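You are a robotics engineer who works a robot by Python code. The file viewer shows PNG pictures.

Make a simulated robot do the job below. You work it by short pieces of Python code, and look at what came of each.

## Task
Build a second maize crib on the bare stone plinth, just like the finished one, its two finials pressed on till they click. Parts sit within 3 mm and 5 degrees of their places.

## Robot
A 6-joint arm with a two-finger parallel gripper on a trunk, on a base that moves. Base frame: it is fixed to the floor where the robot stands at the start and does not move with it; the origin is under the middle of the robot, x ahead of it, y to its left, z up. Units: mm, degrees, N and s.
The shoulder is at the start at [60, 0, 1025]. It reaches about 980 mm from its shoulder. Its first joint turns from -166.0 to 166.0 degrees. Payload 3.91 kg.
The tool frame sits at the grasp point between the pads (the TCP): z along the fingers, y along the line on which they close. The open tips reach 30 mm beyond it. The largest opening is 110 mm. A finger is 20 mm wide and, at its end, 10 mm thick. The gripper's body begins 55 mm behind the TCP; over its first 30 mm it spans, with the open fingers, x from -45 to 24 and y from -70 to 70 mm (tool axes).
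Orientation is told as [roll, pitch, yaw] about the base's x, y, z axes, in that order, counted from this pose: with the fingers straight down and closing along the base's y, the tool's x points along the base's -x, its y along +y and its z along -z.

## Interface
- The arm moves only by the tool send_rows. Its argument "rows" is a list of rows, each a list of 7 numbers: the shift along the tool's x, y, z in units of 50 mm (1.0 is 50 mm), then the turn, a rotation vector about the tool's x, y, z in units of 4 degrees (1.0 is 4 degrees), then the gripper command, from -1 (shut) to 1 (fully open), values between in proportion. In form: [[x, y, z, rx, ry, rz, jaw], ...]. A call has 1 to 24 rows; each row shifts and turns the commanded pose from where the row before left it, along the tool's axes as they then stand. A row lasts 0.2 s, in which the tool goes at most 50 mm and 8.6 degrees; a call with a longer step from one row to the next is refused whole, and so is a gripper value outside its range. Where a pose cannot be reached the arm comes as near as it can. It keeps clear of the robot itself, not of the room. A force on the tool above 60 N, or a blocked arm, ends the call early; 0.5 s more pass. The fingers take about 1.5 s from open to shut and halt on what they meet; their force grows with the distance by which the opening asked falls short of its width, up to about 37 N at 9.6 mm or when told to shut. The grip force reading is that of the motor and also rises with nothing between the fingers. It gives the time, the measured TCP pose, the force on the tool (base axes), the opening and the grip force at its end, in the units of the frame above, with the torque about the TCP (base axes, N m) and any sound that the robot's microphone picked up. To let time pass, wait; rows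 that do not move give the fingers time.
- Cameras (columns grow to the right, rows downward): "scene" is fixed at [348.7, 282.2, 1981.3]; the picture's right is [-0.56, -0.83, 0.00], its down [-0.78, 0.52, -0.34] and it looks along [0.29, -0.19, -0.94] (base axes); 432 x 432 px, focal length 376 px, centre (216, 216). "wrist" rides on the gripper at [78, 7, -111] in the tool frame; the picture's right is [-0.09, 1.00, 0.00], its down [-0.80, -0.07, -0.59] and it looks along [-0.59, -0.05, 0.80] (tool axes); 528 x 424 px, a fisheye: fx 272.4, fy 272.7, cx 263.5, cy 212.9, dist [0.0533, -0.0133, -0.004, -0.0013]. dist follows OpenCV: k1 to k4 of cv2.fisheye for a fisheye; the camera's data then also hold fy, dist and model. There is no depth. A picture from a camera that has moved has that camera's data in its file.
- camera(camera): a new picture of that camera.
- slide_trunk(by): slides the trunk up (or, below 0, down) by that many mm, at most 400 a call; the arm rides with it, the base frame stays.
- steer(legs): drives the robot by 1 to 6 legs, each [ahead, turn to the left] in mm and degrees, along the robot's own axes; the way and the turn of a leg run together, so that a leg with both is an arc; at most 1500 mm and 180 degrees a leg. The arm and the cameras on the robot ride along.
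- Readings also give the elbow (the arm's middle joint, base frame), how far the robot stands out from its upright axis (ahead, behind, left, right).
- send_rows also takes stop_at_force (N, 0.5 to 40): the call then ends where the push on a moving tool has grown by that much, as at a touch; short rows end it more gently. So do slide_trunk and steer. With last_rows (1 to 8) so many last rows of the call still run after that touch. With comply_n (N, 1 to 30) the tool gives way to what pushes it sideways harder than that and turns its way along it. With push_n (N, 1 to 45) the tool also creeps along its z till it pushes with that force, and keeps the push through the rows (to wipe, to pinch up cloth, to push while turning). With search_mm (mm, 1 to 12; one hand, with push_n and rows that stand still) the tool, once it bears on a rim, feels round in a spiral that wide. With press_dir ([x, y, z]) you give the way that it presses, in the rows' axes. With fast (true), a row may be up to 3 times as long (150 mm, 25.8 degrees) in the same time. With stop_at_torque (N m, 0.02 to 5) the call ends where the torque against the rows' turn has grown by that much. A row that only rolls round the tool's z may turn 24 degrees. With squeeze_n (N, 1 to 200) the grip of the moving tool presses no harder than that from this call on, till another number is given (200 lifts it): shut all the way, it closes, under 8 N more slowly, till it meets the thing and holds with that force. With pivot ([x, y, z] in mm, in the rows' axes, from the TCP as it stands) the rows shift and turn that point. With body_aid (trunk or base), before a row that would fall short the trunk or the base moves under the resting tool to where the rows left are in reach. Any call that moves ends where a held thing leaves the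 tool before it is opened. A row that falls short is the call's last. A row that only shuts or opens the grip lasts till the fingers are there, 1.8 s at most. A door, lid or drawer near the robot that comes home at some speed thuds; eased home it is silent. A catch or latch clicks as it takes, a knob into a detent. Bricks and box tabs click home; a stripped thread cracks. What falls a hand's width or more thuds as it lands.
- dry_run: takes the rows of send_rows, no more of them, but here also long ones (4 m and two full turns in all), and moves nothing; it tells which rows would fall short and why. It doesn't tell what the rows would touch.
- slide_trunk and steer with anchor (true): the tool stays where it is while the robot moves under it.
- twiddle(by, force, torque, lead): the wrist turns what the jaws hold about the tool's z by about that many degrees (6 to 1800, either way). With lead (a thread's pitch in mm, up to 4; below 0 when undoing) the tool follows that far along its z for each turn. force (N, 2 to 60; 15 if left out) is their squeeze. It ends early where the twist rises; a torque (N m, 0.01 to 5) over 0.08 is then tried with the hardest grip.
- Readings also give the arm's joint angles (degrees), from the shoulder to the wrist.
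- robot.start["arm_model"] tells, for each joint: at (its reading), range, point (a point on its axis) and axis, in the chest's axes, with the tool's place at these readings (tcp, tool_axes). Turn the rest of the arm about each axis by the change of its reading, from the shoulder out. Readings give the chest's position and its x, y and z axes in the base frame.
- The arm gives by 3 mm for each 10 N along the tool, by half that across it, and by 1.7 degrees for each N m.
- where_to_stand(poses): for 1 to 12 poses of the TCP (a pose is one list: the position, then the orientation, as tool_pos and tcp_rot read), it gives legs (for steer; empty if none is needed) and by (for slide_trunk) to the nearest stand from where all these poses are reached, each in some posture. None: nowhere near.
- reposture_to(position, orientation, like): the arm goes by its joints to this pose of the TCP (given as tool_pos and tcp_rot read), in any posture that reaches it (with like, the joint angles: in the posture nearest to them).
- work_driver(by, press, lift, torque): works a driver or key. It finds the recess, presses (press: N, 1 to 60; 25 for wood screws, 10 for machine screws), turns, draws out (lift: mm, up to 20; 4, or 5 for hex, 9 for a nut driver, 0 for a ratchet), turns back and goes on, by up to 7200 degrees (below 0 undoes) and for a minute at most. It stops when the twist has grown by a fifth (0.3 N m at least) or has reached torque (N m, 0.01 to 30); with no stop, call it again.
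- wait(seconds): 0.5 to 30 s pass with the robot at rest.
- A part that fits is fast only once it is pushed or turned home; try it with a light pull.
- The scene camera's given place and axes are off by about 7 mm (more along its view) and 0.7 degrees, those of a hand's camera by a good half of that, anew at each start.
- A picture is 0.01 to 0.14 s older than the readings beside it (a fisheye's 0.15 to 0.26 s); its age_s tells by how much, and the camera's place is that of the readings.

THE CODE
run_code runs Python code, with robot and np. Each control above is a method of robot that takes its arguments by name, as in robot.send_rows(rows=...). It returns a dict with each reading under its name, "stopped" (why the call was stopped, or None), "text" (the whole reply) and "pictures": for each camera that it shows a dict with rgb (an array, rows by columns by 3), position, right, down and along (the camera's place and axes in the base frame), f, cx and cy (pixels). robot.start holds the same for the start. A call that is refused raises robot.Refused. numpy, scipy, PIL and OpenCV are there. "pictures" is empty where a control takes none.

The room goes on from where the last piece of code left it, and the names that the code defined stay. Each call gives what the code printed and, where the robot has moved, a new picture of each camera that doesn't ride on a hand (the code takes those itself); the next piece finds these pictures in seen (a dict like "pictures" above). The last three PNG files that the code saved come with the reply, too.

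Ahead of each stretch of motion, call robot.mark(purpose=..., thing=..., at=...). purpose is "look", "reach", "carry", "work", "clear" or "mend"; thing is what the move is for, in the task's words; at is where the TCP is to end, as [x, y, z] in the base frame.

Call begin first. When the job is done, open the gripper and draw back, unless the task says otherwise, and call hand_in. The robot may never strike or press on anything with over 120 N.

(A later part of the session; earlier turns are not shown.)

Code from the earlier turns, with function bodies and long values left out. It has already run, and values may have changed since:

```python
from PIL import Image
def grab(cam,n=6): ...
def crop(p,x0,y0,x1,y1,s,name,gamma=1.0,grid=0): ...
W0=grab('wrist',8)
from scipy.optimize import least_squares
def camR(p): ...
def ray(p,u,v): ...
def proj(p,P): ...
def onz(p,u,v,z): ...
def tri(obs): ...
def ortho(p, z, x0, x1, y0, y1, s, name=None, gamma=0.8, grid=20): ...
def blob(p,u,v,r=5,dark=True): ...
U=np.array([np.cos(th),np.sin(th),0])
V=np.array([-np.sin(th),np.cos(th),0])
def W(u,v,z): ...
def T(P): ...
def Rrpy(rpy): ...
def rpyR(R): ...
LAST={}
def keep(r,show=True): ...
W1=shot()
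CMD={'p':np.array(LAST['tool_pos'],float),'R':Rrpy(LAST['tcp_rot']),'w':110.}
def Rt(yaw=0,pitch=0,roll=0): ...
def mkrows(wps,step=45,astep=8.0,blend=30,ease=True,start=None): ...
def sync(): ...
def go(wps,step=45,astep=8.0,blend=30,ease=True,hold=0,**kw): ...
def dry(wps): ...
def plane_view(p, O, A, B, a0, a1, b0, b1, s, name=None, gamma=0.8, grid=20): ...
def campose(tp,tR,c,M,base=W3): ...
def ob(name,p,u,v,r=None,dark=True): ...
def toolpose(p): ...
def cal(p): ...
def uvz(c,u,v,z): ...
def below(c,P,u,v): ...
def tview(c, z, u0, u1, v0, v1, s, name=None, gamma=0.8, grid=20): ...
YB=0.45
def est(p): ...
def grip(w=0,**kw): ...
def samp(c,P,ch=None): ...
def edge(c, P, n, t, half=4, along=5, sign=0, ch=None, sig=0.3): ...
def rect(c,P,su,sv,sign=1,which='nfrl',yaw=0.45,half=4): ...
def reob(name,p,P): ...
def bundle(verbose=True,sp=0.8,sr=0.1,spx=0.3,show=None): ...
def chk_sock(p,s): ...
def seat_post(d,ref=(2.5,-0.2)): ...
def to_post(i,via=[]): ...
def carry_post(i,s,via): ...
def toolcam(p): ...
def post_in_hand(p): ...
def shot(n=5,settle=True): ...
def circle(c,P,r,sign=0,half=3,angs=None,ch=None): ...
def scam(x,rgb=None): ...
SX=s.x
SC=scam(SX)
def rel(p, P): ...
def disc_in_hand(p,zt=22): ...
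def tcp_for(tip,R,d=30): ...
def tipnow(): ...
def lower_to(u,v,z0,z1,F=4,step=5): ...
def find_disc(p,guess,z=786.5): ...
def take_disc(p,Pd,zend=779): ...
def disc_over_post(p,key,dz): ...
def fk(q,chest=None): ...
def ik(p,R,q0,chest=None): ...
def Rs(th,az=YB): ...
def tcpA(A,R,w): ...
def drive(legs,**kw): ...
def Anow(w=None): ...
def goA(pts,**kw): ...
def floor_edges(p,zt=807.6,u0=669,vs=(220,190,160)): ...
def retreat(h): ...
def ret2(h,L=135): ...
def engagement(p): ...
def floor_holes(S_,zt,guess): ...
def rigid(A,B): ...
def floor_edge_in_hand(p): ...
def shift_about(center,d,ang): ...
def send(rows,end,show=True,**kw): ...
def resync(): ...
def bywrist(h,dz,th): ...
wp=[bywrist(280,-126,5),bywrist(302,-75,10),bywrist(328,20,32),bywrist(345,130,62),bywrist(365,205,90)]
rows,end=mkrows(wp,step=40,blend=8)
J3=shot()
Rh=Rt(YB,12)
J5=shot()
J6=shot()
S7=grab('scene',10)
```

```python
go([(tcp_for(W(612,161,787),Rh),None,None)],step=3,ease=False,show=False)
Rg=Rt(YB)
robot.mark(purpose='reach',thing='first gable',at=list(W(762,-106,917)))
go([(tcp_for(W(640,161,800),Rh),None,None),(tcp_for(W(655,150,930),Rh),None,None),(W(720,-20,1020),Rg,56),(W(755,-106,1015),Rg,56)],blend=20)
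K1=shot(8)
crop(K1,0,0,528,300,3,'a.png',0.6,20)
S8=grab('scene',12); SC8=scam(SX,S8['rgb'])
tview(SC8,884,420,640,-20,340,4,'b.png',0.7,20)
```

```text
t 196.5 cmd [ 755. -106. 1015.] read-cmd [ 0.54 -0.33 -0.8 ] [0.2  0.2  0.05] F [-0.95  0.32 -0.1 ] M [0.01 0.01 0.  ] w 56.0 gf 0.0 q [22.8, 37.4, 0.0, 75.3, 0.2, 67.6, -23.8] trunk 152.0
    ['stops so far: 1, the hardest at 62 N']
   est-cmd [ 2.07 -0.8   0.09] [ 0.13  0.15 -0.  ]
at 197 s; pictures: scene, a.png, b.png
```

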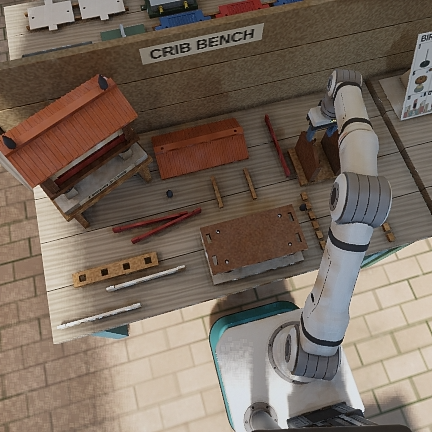

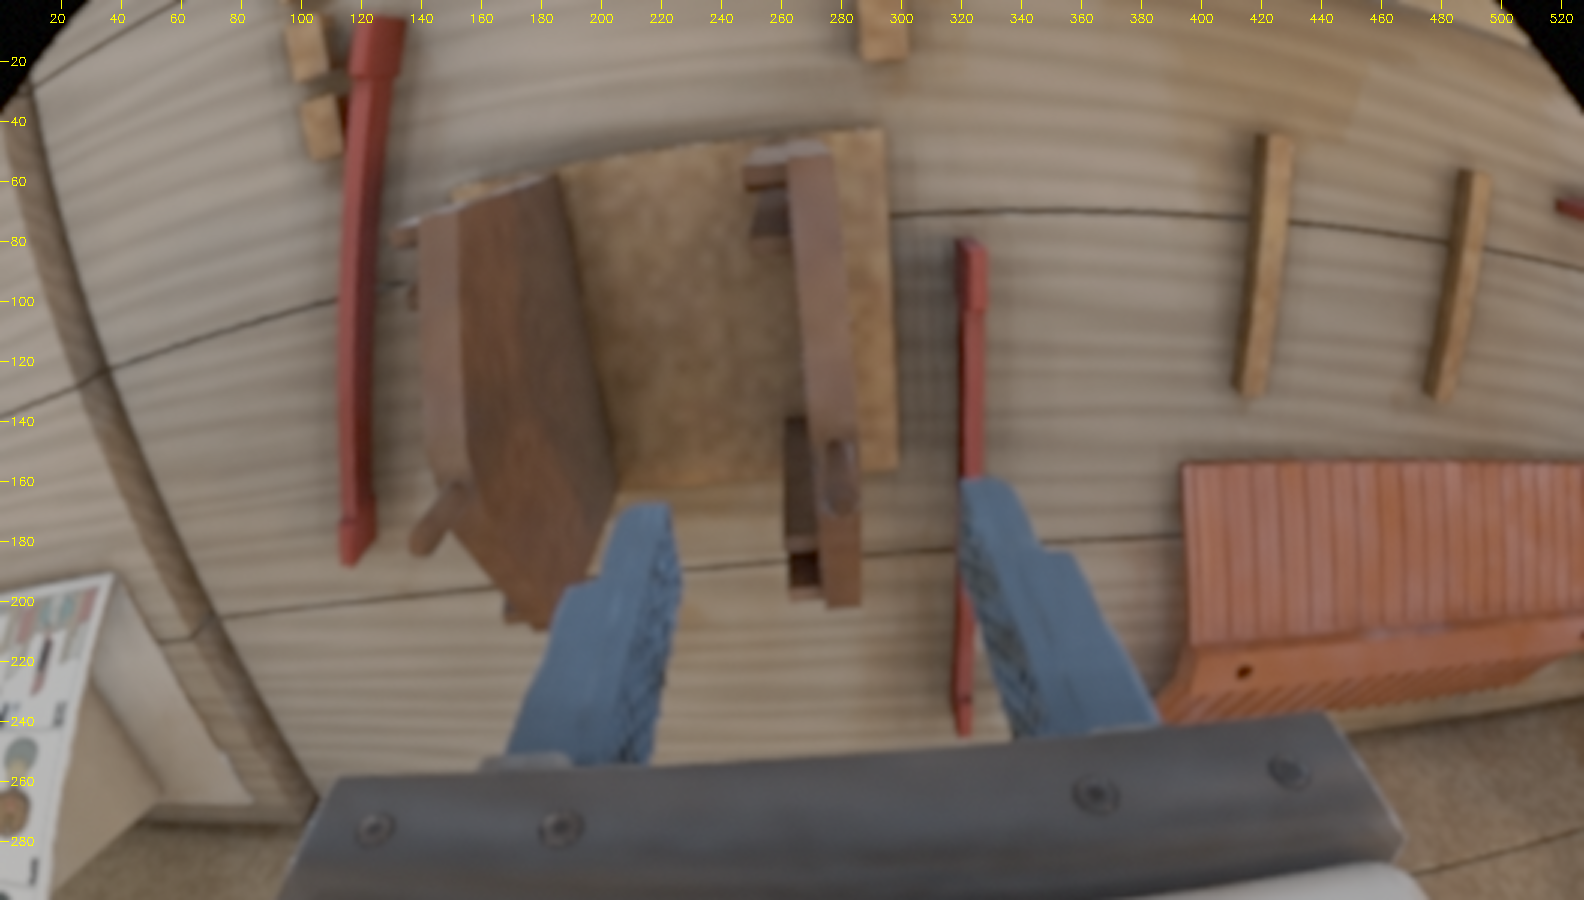

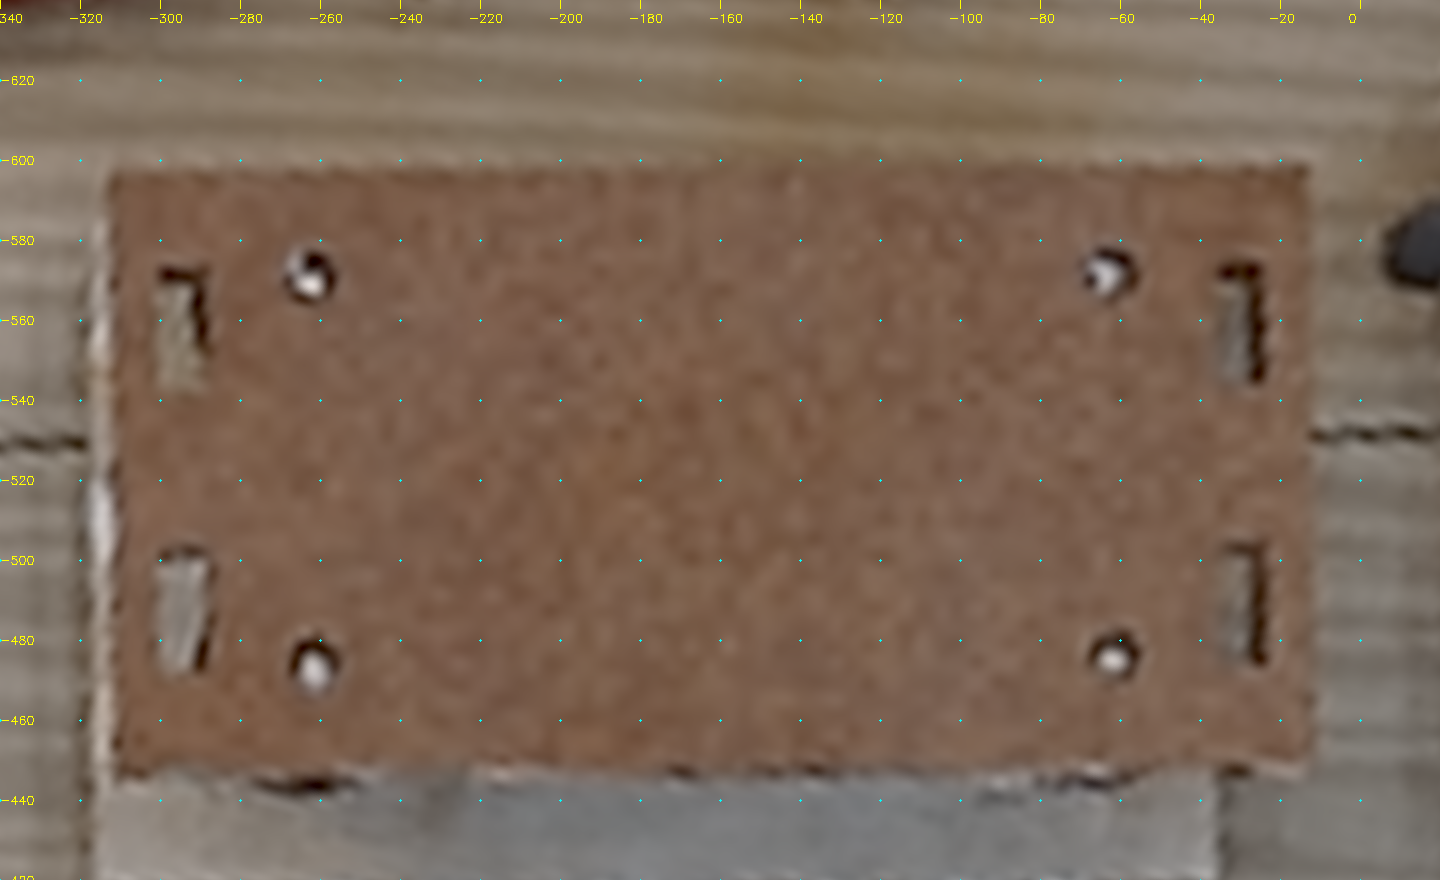

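```python
cK=cal(K1); print('cam',T(cK['position']))
crop(K1,230,30,310,215,7,'a.png',0.55,10)
print('pin2',T(tri([(cK,140,181),(SC,345,131.5),(cal(W1),38,272),(cal(W0),21.5,278)])[0]))
print('pin1',T(tri([(cK,279.5,168),(SC,315,138.5),(cal(W1),71,272),(cal(W0),55,291)])[0]))
print('far shoulder',T(tri([(cK,286.5,201.5),(SC,301.3,131.3)])[0]),tri([(cK,286.5,201.5),(SC,301.3,131.3)])[1])
a=tview(cK,897,680,850,-140,-80,6,None,0.55,10); b=tview(cK,938,680,850,-140,-80,6,None,0.55,10); c_=tview(cK,794,680,850,-140,-80,6,None,0.55,10)
Image.fromarray(np.hstack([a,b,c_])).save('b.png')
```

```text
cam [ 678.92 -105.55 1127.05]
pin2 [ 763.44 -206.13  960.21]
pin1 [ 760.76 -102.97  963.59]
far shoulder [825.3  -95.2  910.84] [[0.0, -0.1], [0.0, -0.0]]
at 197 s; pictures: a.png, b.png
```

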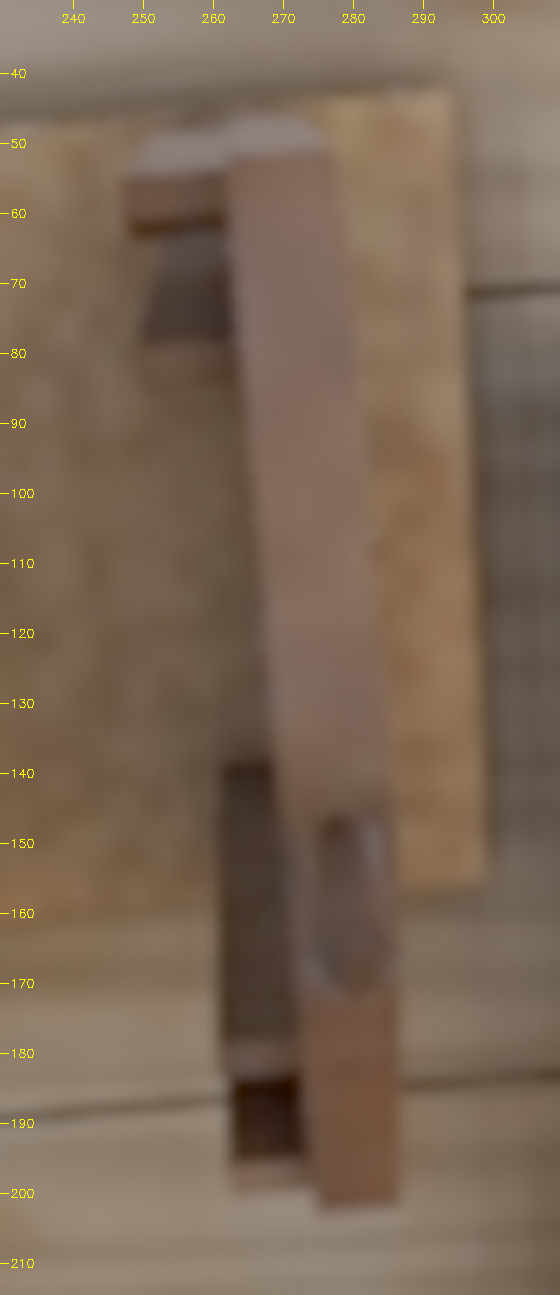

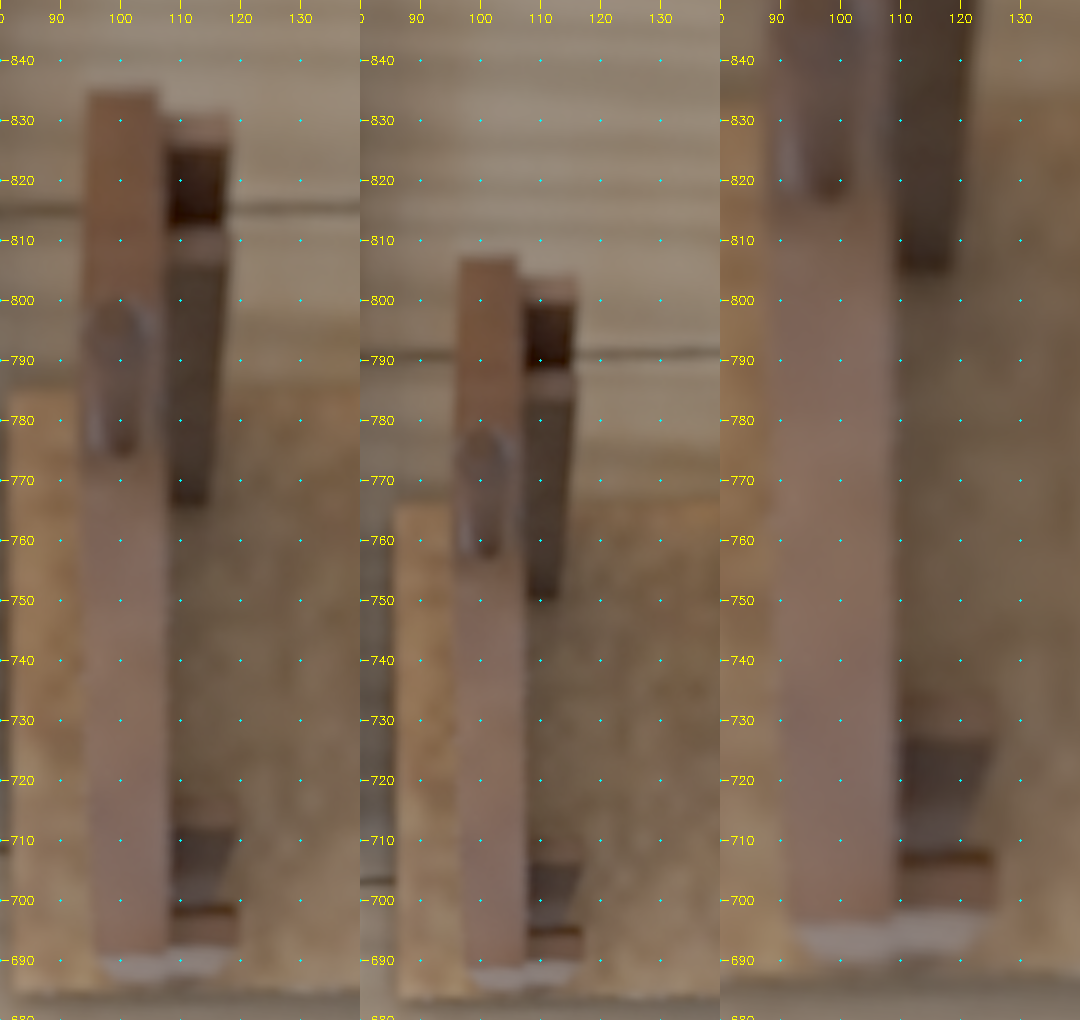

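```python
g=rel(K1,W(760.5,-101.5,900)); print(g)
robot.mark(purpose='reach',thing='first gable',at=list(W(g[0],g[1],918)))
go([(W(g[0],g[1],995),None,48)],step=25,show=False)
go([(W(g[0],g[1],918),None,48)],step=20)
K2=shot(8); print(K2['F'])
crop(K2,0,0,528,300,3,'a.png',0.55,20)
```

```text
[ 758.43 -100.7   899.91]
t 199.5 cmd [ 758.43 -100.7   918.  ] read-cmd [ 1.7  -0.03  0.  ] [0.1  0.2  0.05] F [-0.79  0.16  0.  ] M [-0.01  0.01  0.03] w 47.9 gf 0.1 q [22.3, 43.3, 0.0, 80.7, 0.1, 56.2, -23.2] trunk 152.0
    ['stops so far: 1, the hardest at 62 N']
   est-cmd [ 1.07 -0.21  0.08] [ 0.13  0.17 -0.02]
[0.23, 0.47, 0.23]
at 200 s; pictures: scene, a.png
```

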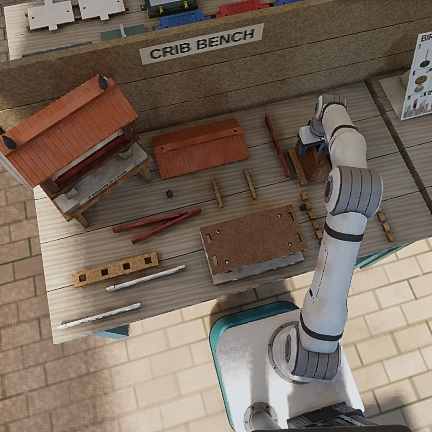

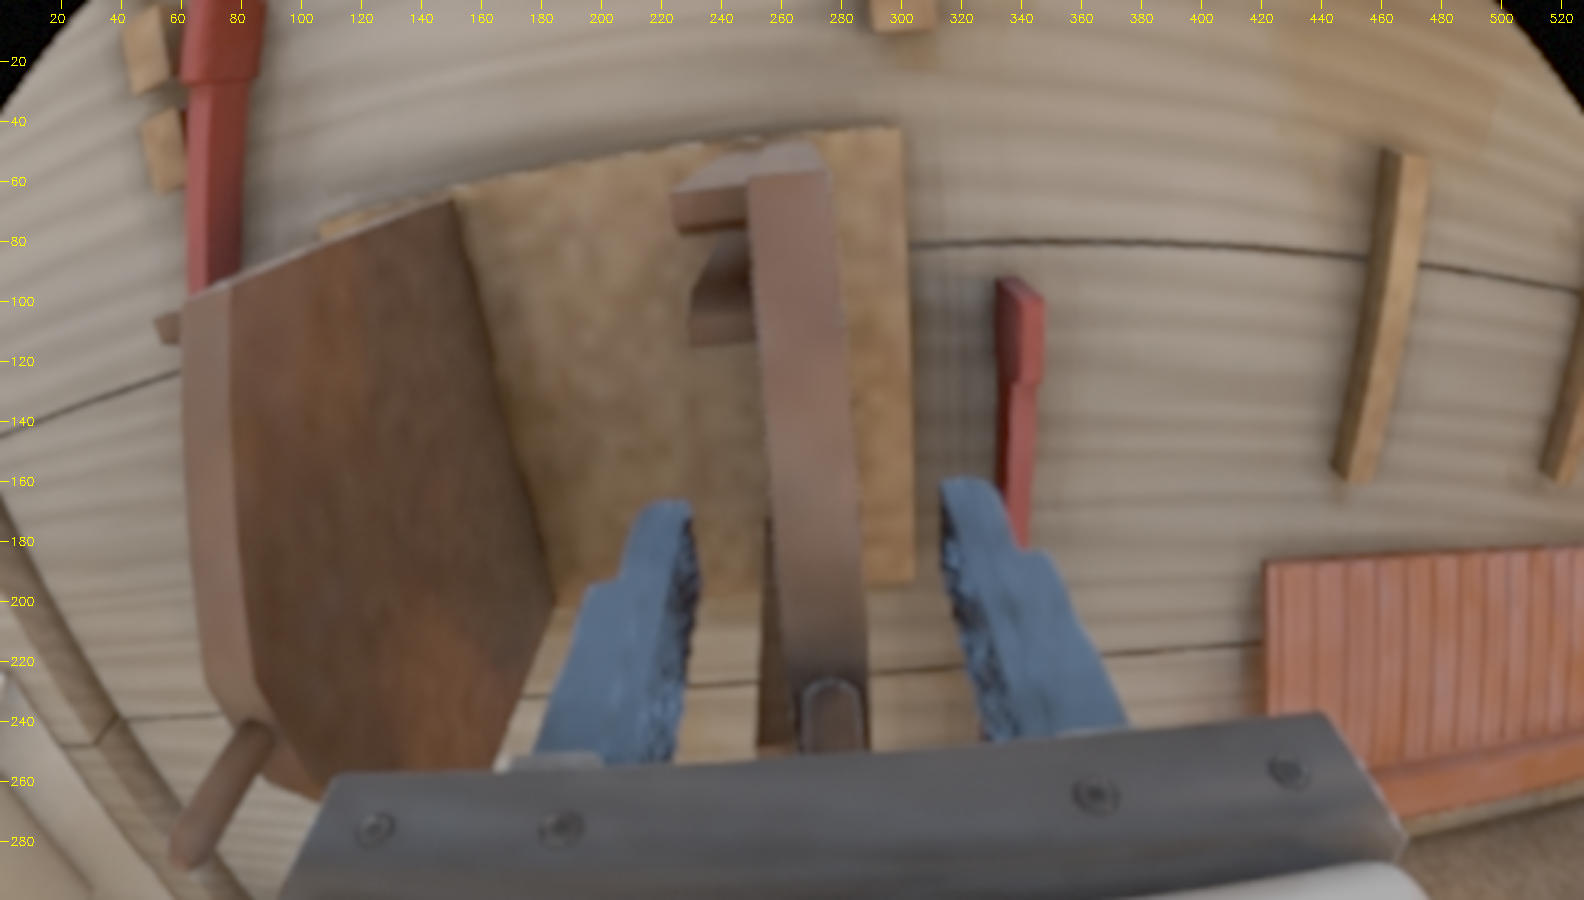

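```python
cJ=cal(J5); zf=884.
hl=circle(cJ,onz(cJ,470.5,64,zf),5.7,1,2); hr=circle(cJ,onz(cJ,71,99,zf),5.7,1,2); print('holes',T(hl[0]),hl[1],T(hr[0]),hr[1])
sl=rect(cJ,onz(cJ,510,50,zf),30,11,half=2.5,yaw=0.9); sr=rect(cJ,onz(cJ,28,91,zf),30,11,half=2.5,yaw=0.9); print('slots',T(sl[0]),np.array(sl[1]),T(sr[0]),np.array(sr[1]))
grip(0); assert 9<LAST['gripper_width']<14
K2b=shot()
robot.mark(purpose='carry',thing='first gable',at=list(W(521,294,1008)))
c=T(CMD['p'])
go([(W(c[0],c[1],975),None,None),(W(720,-30,1052),None,None),(W(540,260,1052),None,None),(W(521,294.5,1040),None,None)],blend=22)
K3=shot(8); print(K3['F'])
crop(K3,0,0,528,300,3,'a.png',0.55,20)
```

```text
holes [638.24 263.49 884.  ] 5.826500484755712 [641.73  65.69 884.  ] 5.873616506255125
slots [624.82 295.09 884.  ] [29.77 11.68] [629.46  33.48 884.  ] [30.01 11.76]
t 201.6 cmd [ 758.43 -100.7   918.  ] read-cmd [ 1.54 -0.19  0.6 ] [0.2  0.3  0.05] F [-0.15  0.48 -0.1 ] M [ 0.04  0.01 -0.02] w 11.5 gf 37.2 q [22.2, 43.3, 0.0, 80.6, 0.1, 56.4, -23.1] trunk 152.0
    ['mean force: [-0.07, 0.25, 0.21]', 'stops so far: 1, the hardest at 62 N']
   est-cmd [ 1.17 -0.21  0.53] [ 0.18  0.24 -0.02]
t 206.0 cmd [ 521.   294.5 1040. ] read-cmd [-0.24 -1.22  1.8 ] [0.1  0.3  0.05] F [-0.1  -0.35 -0.7 ] M [0.01 0.   0.01] w 11.5 gf 36.8 q [-24.3, 2.1, 0.0, 123.6, 0.3, 54.4, 23.3] trunk 152.0
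    ['stops so far: 1, the hardest at 62 N']
   est-cmd [ 0.5  -1.23  1.08] [ 0.1   0.24 -0.04]
[-0.13, 0.06, -1.76]
at 206 s; pictures: scene, a.png
```

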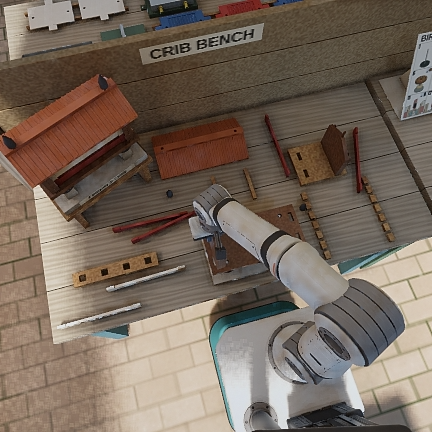

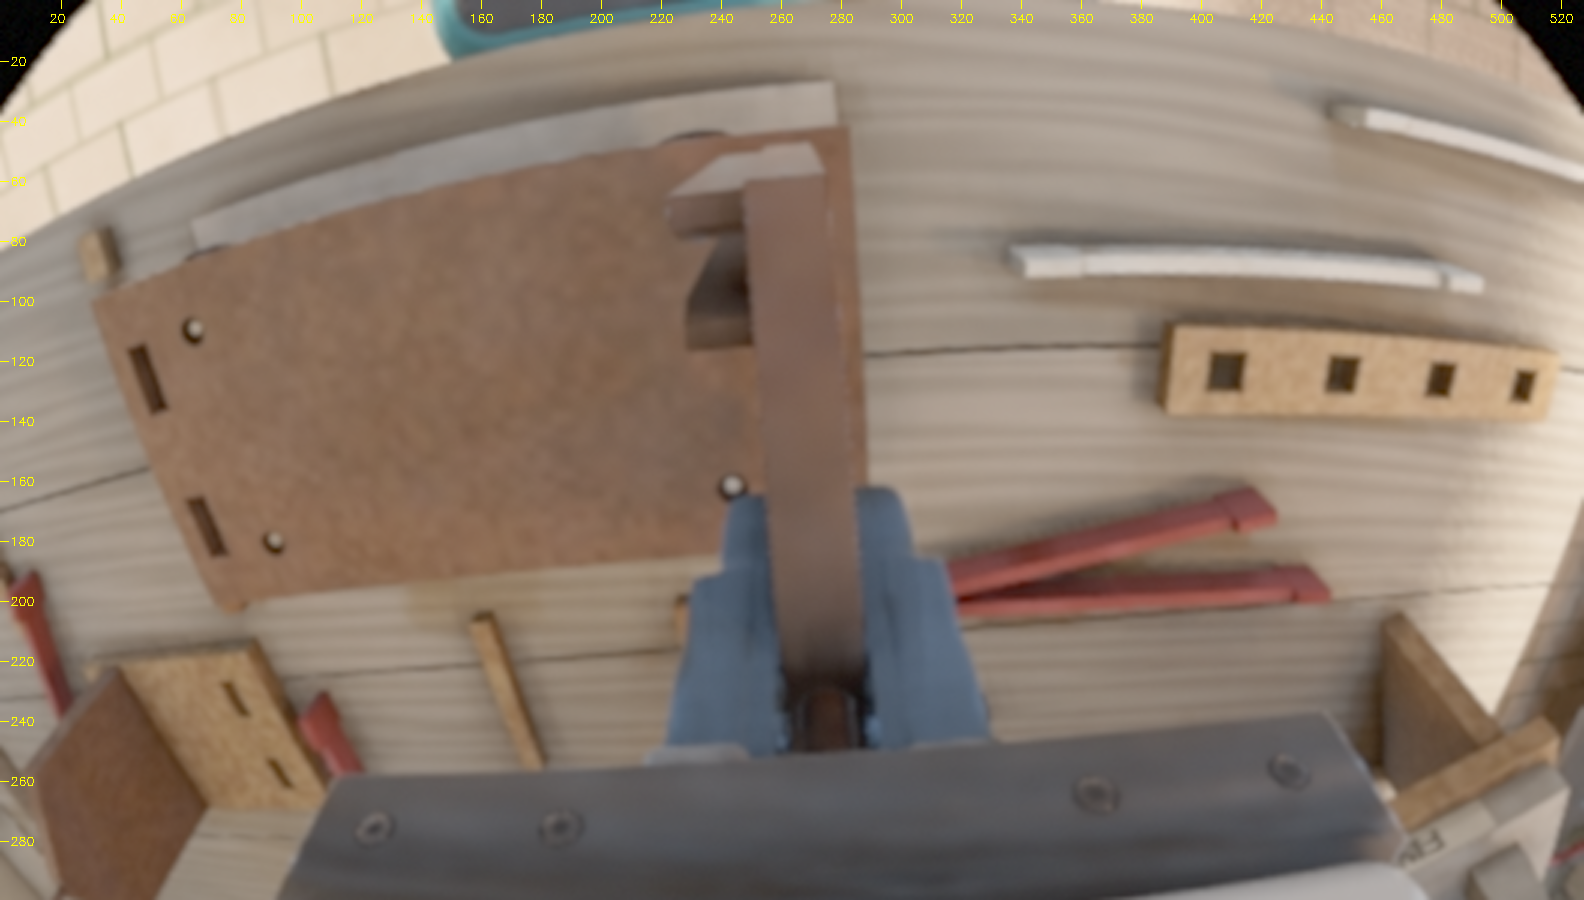

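```python
def floor_fit(p,feats,c0=(522.5,162,0.4),z0=883.):
    c=cal(p); obs=[]
    def Pw(x,a,b):
        t=np.radians(x[2]); return W(x[0]+a*np.cos(t)-b*np.sin(t),x[1]+a*np.sin(t)+b*np.cos(t),x[3])
    x=np.array([*c0,z0])
    for it in range(2):
        obs=[]
        for k in feats:
            a={'F':1,'N':-1}[k[1]];b={'L':1,'R':-1}[k[2]]
            if k[0]=='h':
                m=(48*a,100*b); P,r=circle(c,Pw(x,*m),5.9,1,2.5 if it==0 else 1.5)
            else:
                m=(35*a,132*b); P,sz=rect(c,Pw(x,*m),30,11.8,half=3 if it==0 else 2,yaw=x[2])
            obs.append((m,proj(c,P)))
        s=least_squares(lambda x:np.r_[np.ravel([(proj(c,Pw(x,*m))-uv)/0.3 for m,uv in obs]),(x[3]-z0)/1.2],x); x=s.x
    print('floor',x,'res',s.fun[:-1]*0.3); return x,Pw
x,Pw=floor_fit(K3,['hFL','hFR','hNR','sNR','sFR'])
def gable_in_hand(p,zt=14,zb=124):
    q=toolcam(p); X,Y,Zt=np.eye(3); o={}
    o['xt']=70+edge(q,np.array([70,0,zt]),X,Y,3,4); o['xb']=70+edge(q,np.array([70,0,zb]),X,Y,3.5,3)
    for nm,xx,zz in (('t',66,zt-2),('m',35,zt-19)):
        l=6+edge(q,np.array([xx,6,zz]),Y,X,2,3); r=-6+edge(q,np.array([xx,-6,zz]),Y,X,2,3); o['y'+nm]=((l+r)/2,l-r)
    return o
print(gable_in_hand(K2b),gable_in_hand(K3))
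c=cal(K3)
print('left slots centre',T(Pw(x,0,132)),'tool',T(c['tp']),'tool+124',T(c['tp']+c['tR'][:,2]*124))
print('left edge',[312+edge(c,W(u,312,x[3]),V,U,4,8) for u in (460,500,540)],'near edge',[447+edge(c,W(447,v,x[3]),U,V,4,8) for v in (303,200,120)])
plane_view(toolcam(K3),np.array([0,0,124.]),np.array([0,1.,0]),np.array([1.,0,0]),-40,30,40,100,12,'a.png',0.6,10)
```

```text
floor [523.17 162.09   0.67 882.11] res [ 0.05 -0.   -0.09  0.38 -0.32  0.07  0.16 -0.24  0.19 -0.2 ]
{'xt': np.float64(68.910944423465), 'xb': np.float64(69.20691324155662), 'yt': (np.float64(0.21985986216913256), np.float64(12.658112706966826)), 'ym': (np.float64(-0.09250599544454685), np.float64(11.987604858204488))} {'xt': np.float64(68.83552173432022), 'xb': np.float64(72.83291202002998), 'yt': (np.float64(-0.5055413090361194), np.float64(11.491120715237551)), 'ym': (np.float64(-0.4878537616316141), np.float64(13.905041765705866))}
left slots centre [521.62 294.08 882.11] tool [ 521.5   293.27 1041.08] tool+124 [520.98 293.49 917.08]
left edge [np.float64(311.8417723212143), np.float64(312.15151681552845), np.float64(312.2880138380606)] near edge [np.float64(448.3866533553575), np.float64(449.11100375828426), np.float64(449.7493770515107)]
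at 206 s; pictures: a.png
```

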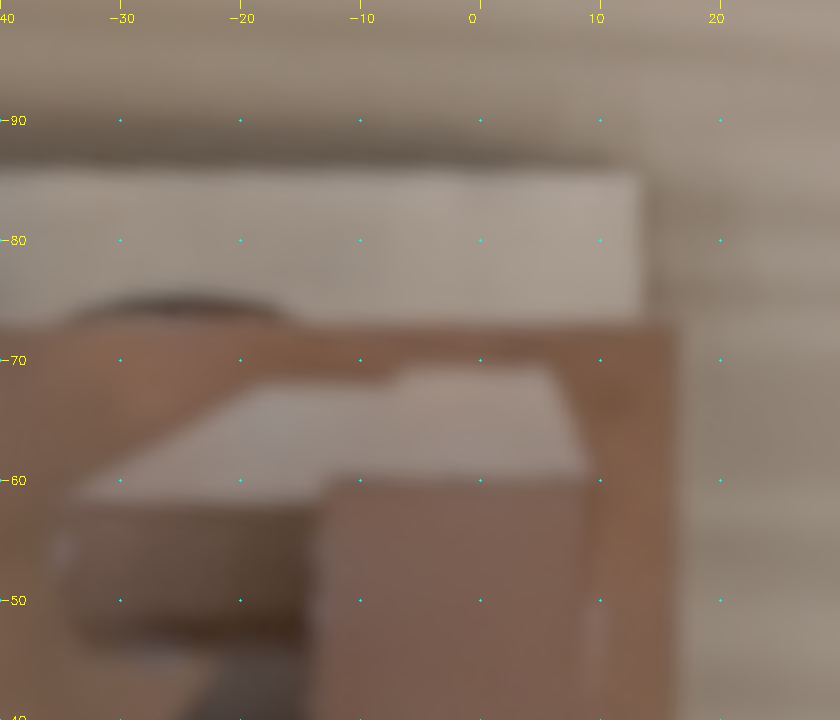

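```python
c=T(CMD['p']); u_,v_=c[0]+0.8,c[1]+1.0
go([(W(u_,v_,1026),None,None)],step=10,show=False)
go([(W(u_,v_,1002),None,None)],step=4,ease=False,stop_at_force=5)
K4=shot(8); print(K4['F'],T(LAST['moment']))
crop(K4,0,0,528,300,3,'a.png',0.55,20)
```

```text
t 209.6 cmd [ 521.8  295.5 1004.1] read-cmd [1.7  0.67 0.  ] [0.1  0.2  0.05] F [ 0.07  0.76 -1.7 ] M [ 0.01  0.   -0.03] w 11.5 gf 37.3 q [-24.4, 5.4, 0.0, 126.3, 0.3, 48.3, 23.4] trunk 152.0
    ['stops so far: 1, the hardest at 62 N', "stopped in row 6: the force on the tool changed by as much as was asked; the commanded pose now lies on the row's line, as far along as the tool got"]
   est-cmd [ 0.61 -0.08  0.82] [ 0.13  0.18 -0.02]
[-0.24, 0.21, -1.73] [ 0.02 -0.02  0.03]
at 210 s; pictures: scene, a.png
```

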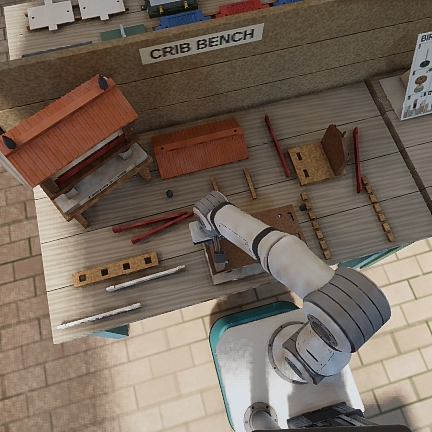

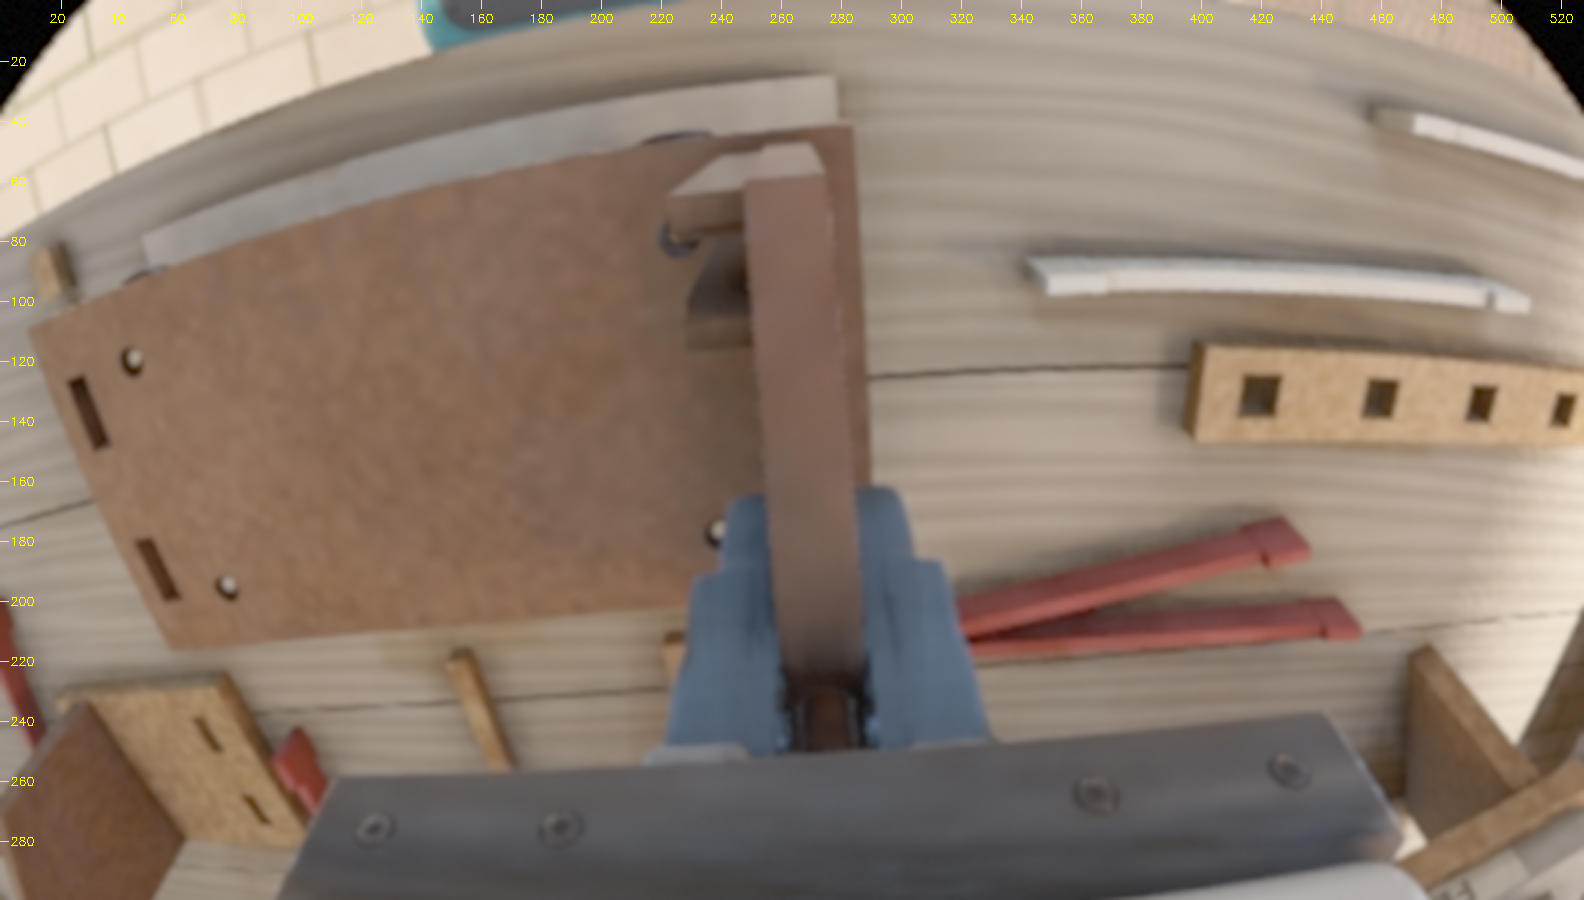

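```python
c=T(CMD['p'])
robot.mark(purpose='clear',thing='first gable',at=list(W(c[0],c[1],1095)))
grip(40,show=False)
robot.mark(purpose='reach',thing='second gable',at=list(W(759.3,-200.7,918)))
go([(W(c[0],c[1],1102),None,None),(W(620,120,1090),None,48),(W(759.3,-200.7,1030),None,None),(W(759.3,-200.7,1003),None,None)],blend=14)
L1=shot(8); cL=cal(L1)
a=tview(cL,902,680,850,-240,-170,6,'b.png',0.55,10)
crop(L1,0,0,528,300,3,'a.png',0.55,20)
def gable_world(c,u0,v0,z=904):
    un=u0-70+edge(c,W(u0-70,v0,z),U,V,4,4); uf=u0+70+edge(c,W(u0+70,v0,z),U,V,5,4)
    vs=[]
    for uu in (un+4,uf-4):
        l=v0+6+edge(c,W(uu,v0+6,z+2),V,U,3,2); r=v0-6+edge(c,W(uu,v0-6,z+2),V,U,3,2); vs.append((l,r))
    return un,uf,np.array(vs)
print(gable_world(cK,760.5,-101.5),gable_world(cL,761.3,-201.5))
```

```text
t 215.0 cmd [ 759.3 -200.7 1003. ] read-cmd [1.09 1.11 0.5 ] [0.1  0.1  0.05] F [-0.19  0.25  0.2 ] M [ 0.03 -0.01 -0.01] w 48.1 gf 0.0 q [30.0, 45.5, 0.0, 62.4, 0.1, 72.1, -30.9] trunk 152.0
    ['stops so far: 1, the hardest at 62 N']
   est-cmd [0.41 0.71 0.34] [0.06 0.01 0.01]
(np.float64(690.3305868286022), np.float64(830.473746205636), array([[ -95.86, -107.71],
       [ -94.83, -106.56]])) (np.float64(689.4145170300112), np.float64(829.7922588939681), array([[-195.45, -207.22],
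       [-194.65, -206.09]]))
at 216 s; pictures: scene, b.png, a.png
```

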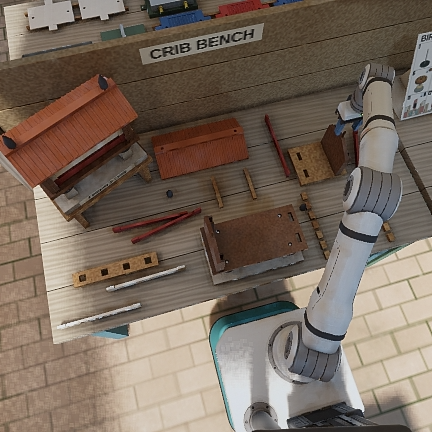

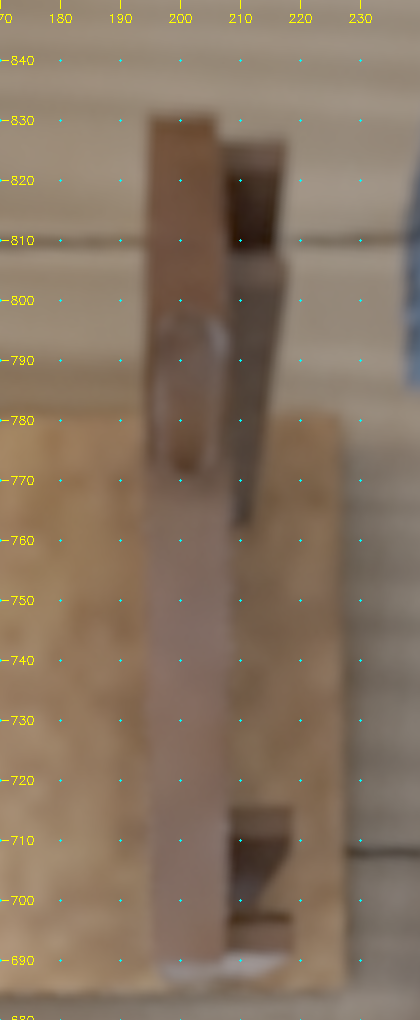

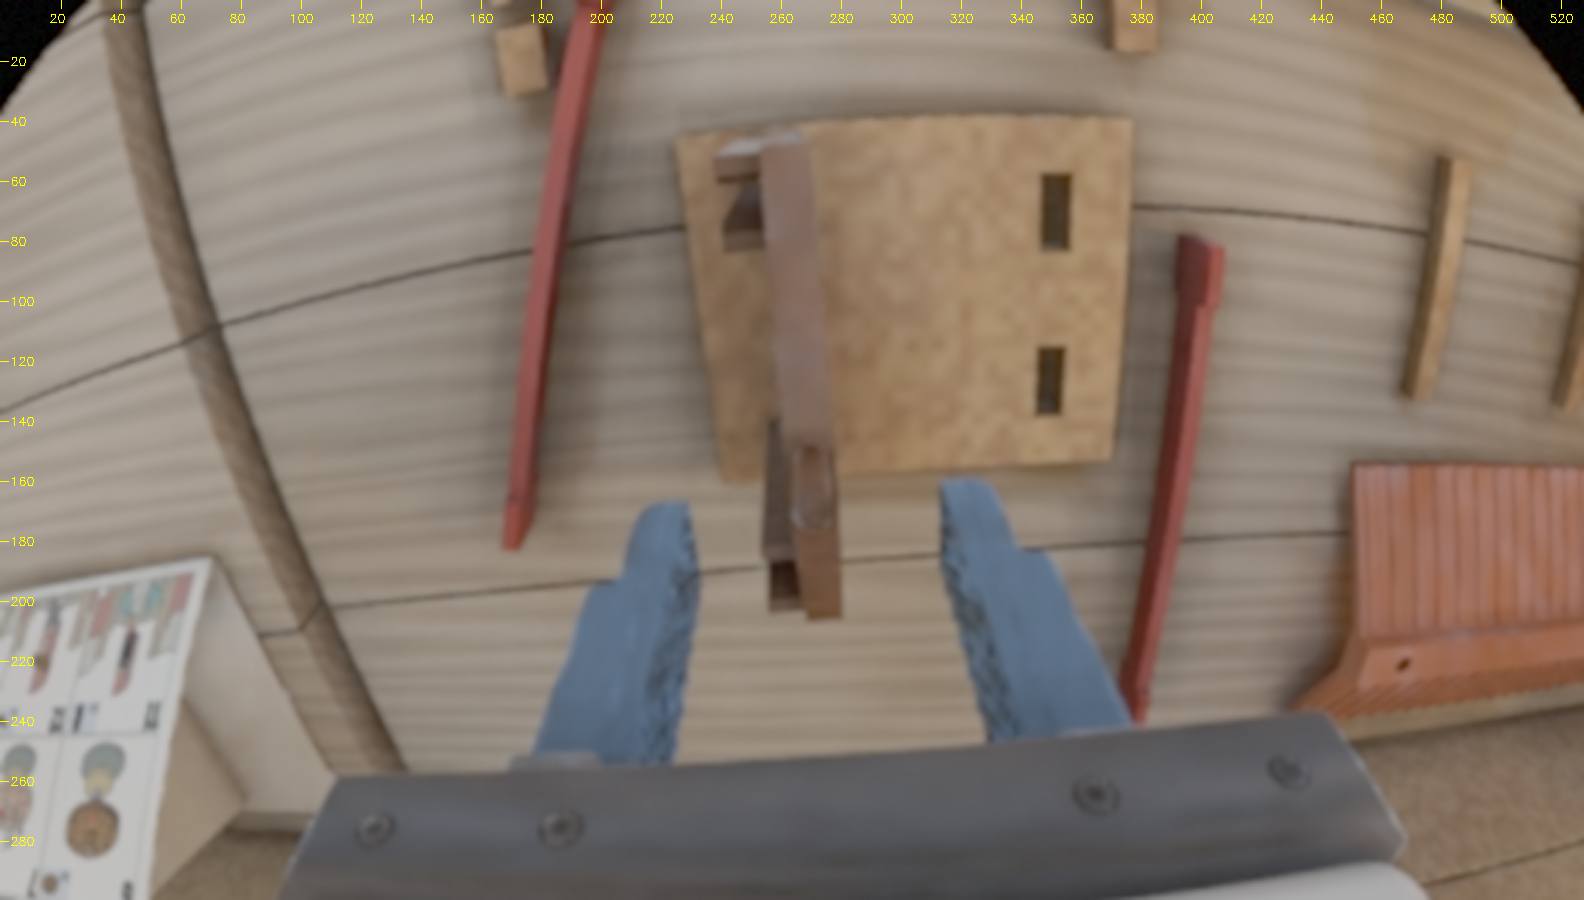

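```python
g=rel(L1,W(759.6,-200.85,900))
go([(W(g[0],g[1],985),None,None),(W(g[0],g[1],918),None,None)],step=22,blend=5)
L2=shot(6); h=gable_in_hand(L2); print(h)
assert abs(h['xt']-70)<2.5 and abs(h['ym'][0])<2 and abs(L2['F'][2])<2
grip(0); assert 9<LAST['gripper_width']<14
robot.mark(purpose='carry',thing='second gable',at=list(W(524,30,1005)))
c=T(CMD['p'])
go([(W(c[0],c[1],968),None,None)],step=25,ease=False,show=False)
go([(W(700,-150,1040),Rt(YB-55),None),(W(600,-50,1046),Rt(YB-125),None),(W(524,30,1040),Rt(YB-179.95),None)],blend=40,astep=8.4)
L3=shot(8); print(L3['F'])
crop(L3,0,0,528,300,3,'a.png',0.55,20)
plane_view(toolcam(L3),np.array([0,0,123.]),np.array([0,1.,0]),np.array([1.,0,0]),-40,30,40,100,12,'b.png',0.6,10)
```

```text
t 217.2 cmd [ 759.19 -201.56  918.  ] read-cmd [0.94 0.51 0.  ] [0.1  0.1  0.05] F [-0.14 -1.2   0.  ] M [ 0.03 -0.01 -0.02] w 48.1 gf 0.0 q [30.1, 49.9, 0.0, 67.9, 0.1, 62.2, -31.0] trunk 152.0
    ['stops so far: 1, the hardest at 62 N']
   est-cmd [ 0.96  0.27 -0.13] [ 0.08  0.03 -0.06]
{'xt': np.float64(69.61074405722664), 'xb': np.float64(69.90199311873477), 'yt': (np.float64(0.5428227558482126), np.float64(11.907676511549727)), 'ym': (np.float64(1.182359234109481), np.float64(12.243916738959966))}
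t 218.6 cmd [ 759.19 -201.56  918.  ] read-cmd [1.26 1.14 1.  ] [0.1  0.1  0.05] F [-1.41  1.43  1.5 ] M [-0.01 -0.    0.01] w 11.6 gf 36.9 q [30.1, 49.8, 0.0, 67.9, 0.1, 62.3, -31.0] trunk 152.0
    ['mean force: [-0.02, 0.3, 0.25]', 'stops so far: 1, the hardest at 62 N']
t 224.5 cmd [ 524.   30. 1040.] read-cmd [0.68 0.11 0.4 ] [-0.   0.1 -0. ] F [ 0.16  0.79 -2.  ] M [0.   0.   0.02] w 11.6 gf 36.9 q [17.4, 0.7, 0.0, 125.3, 0.0, 54.0, 161.6] trunk 152.0
    ['stops so far: 1, the hardest at 62 N']
   est-cmd [ 0.75 -0.95  0.6 ] [-0.    0.07  0.07]
[0.16, -0.25, -1.63]
at 225 s; pictures: scene, a.png, b.png
```

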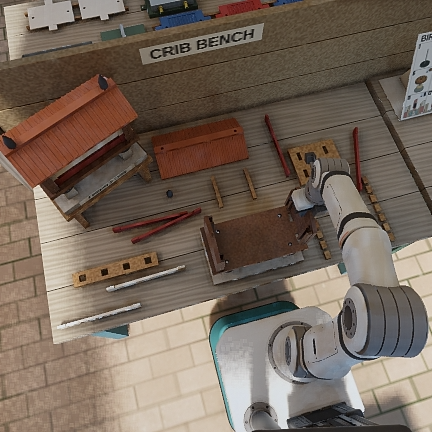

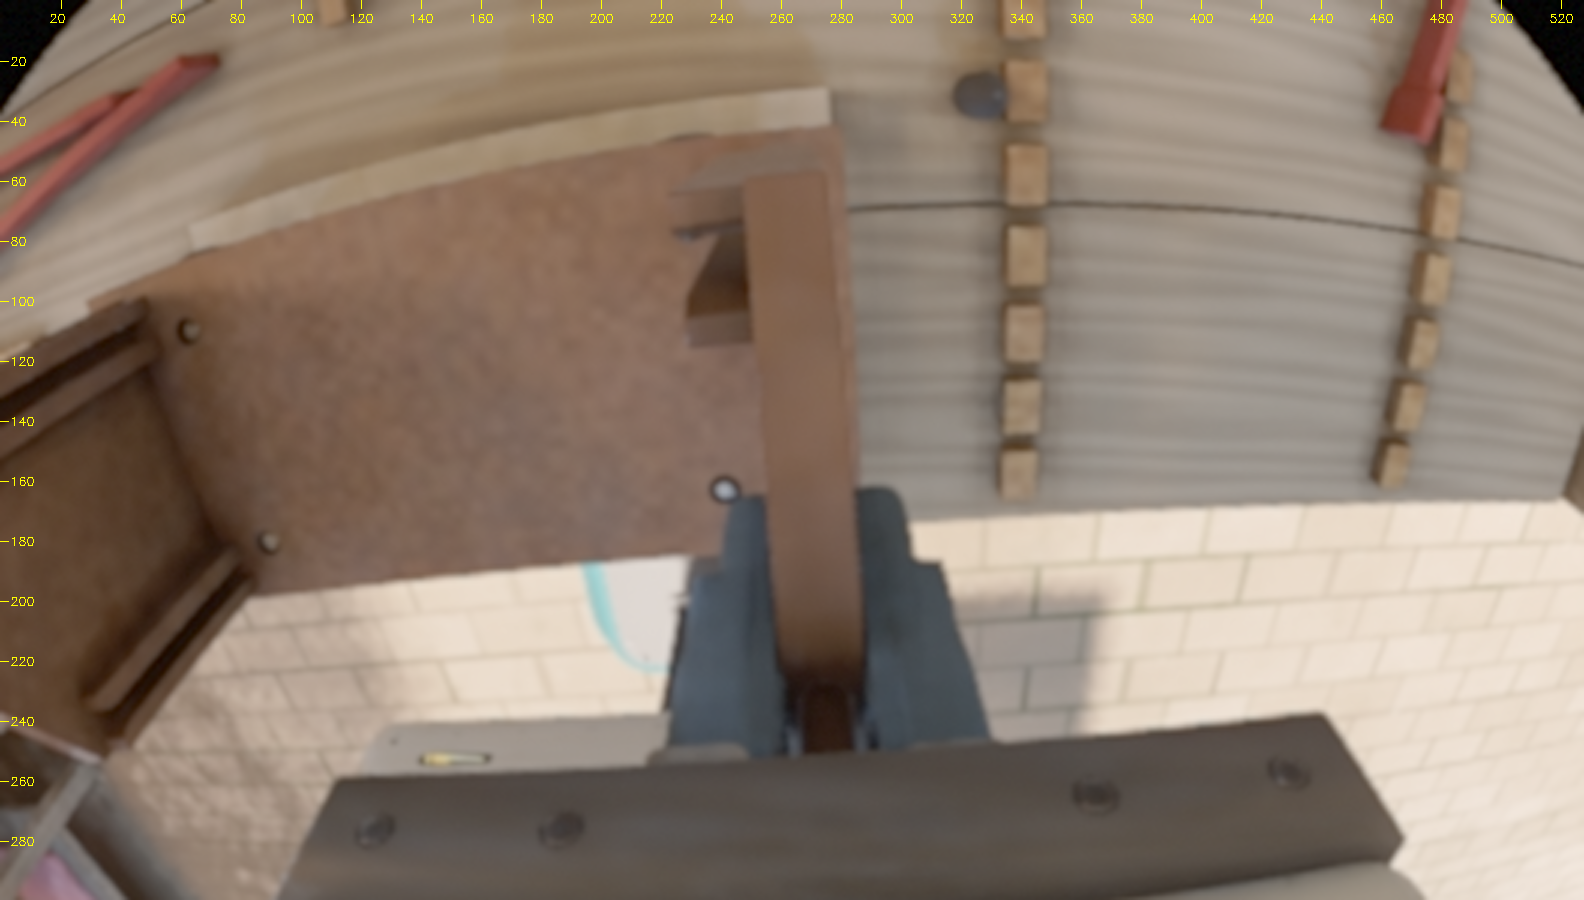

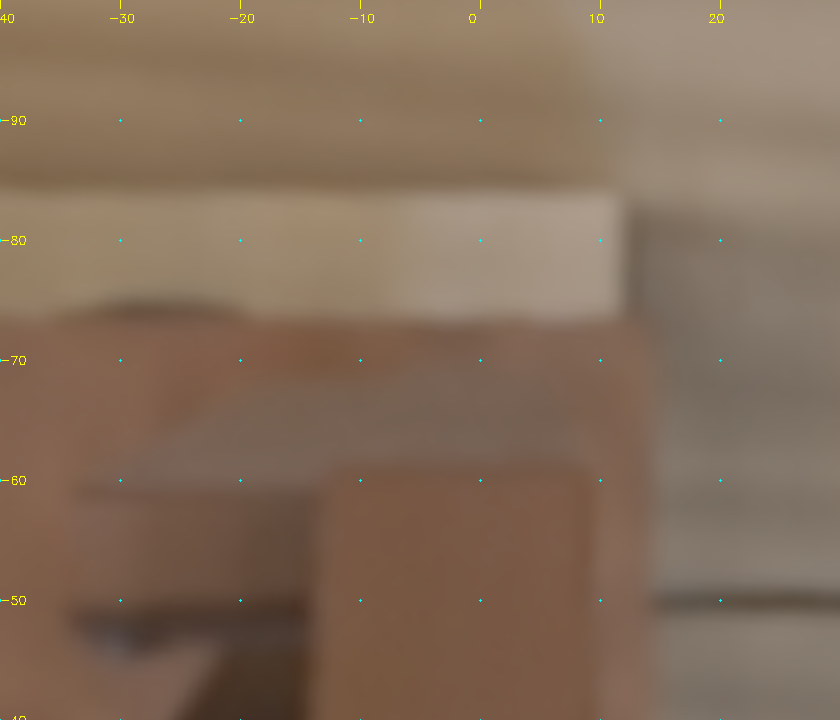

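```python
x,Pw=floor_fit(L3,['hNR','hNL','hFL'])
c=cal(L3); print('right slots',T(Pw(x,0,-132)),'tool+123',T(c['tp']+c['tR'][:,2]*123))
print('right edge',[12+edge(c,W(u,12,882.3),V,U,4,8) for u in (585,545,505)],'far edge',[597+edge(c,W(597,v,882.3),U,V,4,8,ch=[-1,1,0.3]) for v in (22,120,200)],'near edge',[448+edge(c,W(448,v,882.3),U,V,4,8) for v in (90,120,200)])
print(gable_in_hand(L3,14,123))
```

```text
floor [521.21 163.07   0.37 881.86] res [ 0.08 -0.02 -0.14  0.13  0.01 -0.05]
right slots [522.05  31.07 881.86] tool+123 [524.61  29.05 917.6 ]
right edge [np.float64(13.37294538732564), np.float64(13.165464926532058), np.float64(12.745369066022755)] far edge [np.float64(597.4307203312505), np.float64(596.7103255289862), np.float64(596.1412684757088)] near edge [np.float64(447.57144646552365), np.float64(447.4990322474371), np.float64(447.06659778069525)]
{'xt': np.float64(69.46034731719286), 'xb': np.float64(72.98163224752956), 'yt': (np.float64(-0.06376406555815306), np.float64(12.21675828822482)), 'ym': (np.float64(0.6712487219270526), np.float64(13.545393508855996))}
at 225 s; pictures: none, as the robot has not moved
```

```python
c=T(CMD['p']); u_,v_=c[0]-2.0,c[1]+1.75
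go([(W(u_,v_,1025),None,None)],step=10,show=False)
go([(W(u_,v_,1000),None,None)],step=4,ease=False,stop_at_force=5)
L4=shot(8); print(L4['F'],T(LAST['moment']))
crop(L4,0,0,528,300,3,'a.png',0.55,20)
S9=grab('scene',12); SC9=scam(SX,S9['rgb'])
tview(SC9,812,400,760,260,860,2.5,'b.png',0.7,20)
```

```text
t 227.9 cmd [ 522.     31.75 1005.4 ] read-cmd [ 0.35 -0.3   0.  ] [0.1 0.1 0.1] F [-0.16 -0.16 -1.8 ] M [-0.02 -0.02  0.  ] w 11.6 gf 37.7 q [17.3, 3.4, 0.0, 128.6, 0.1, 48.0, 161.6] trunk 152.0
    ['stops so far: 1, the hardest at 62 N', "stopped in row 7: the force on the tool changed by as much as was asked; the commanded pose now lies on the row's line, as far along as the tool got"]
   est-cmd [ 0.31 -0.76  0.32] [0.02 0.03 0.08]
[0.3, 0.06, -1.84] [0.   0.02 0.  ]
at 228 s; pictures: scene, a.png, b.png
```

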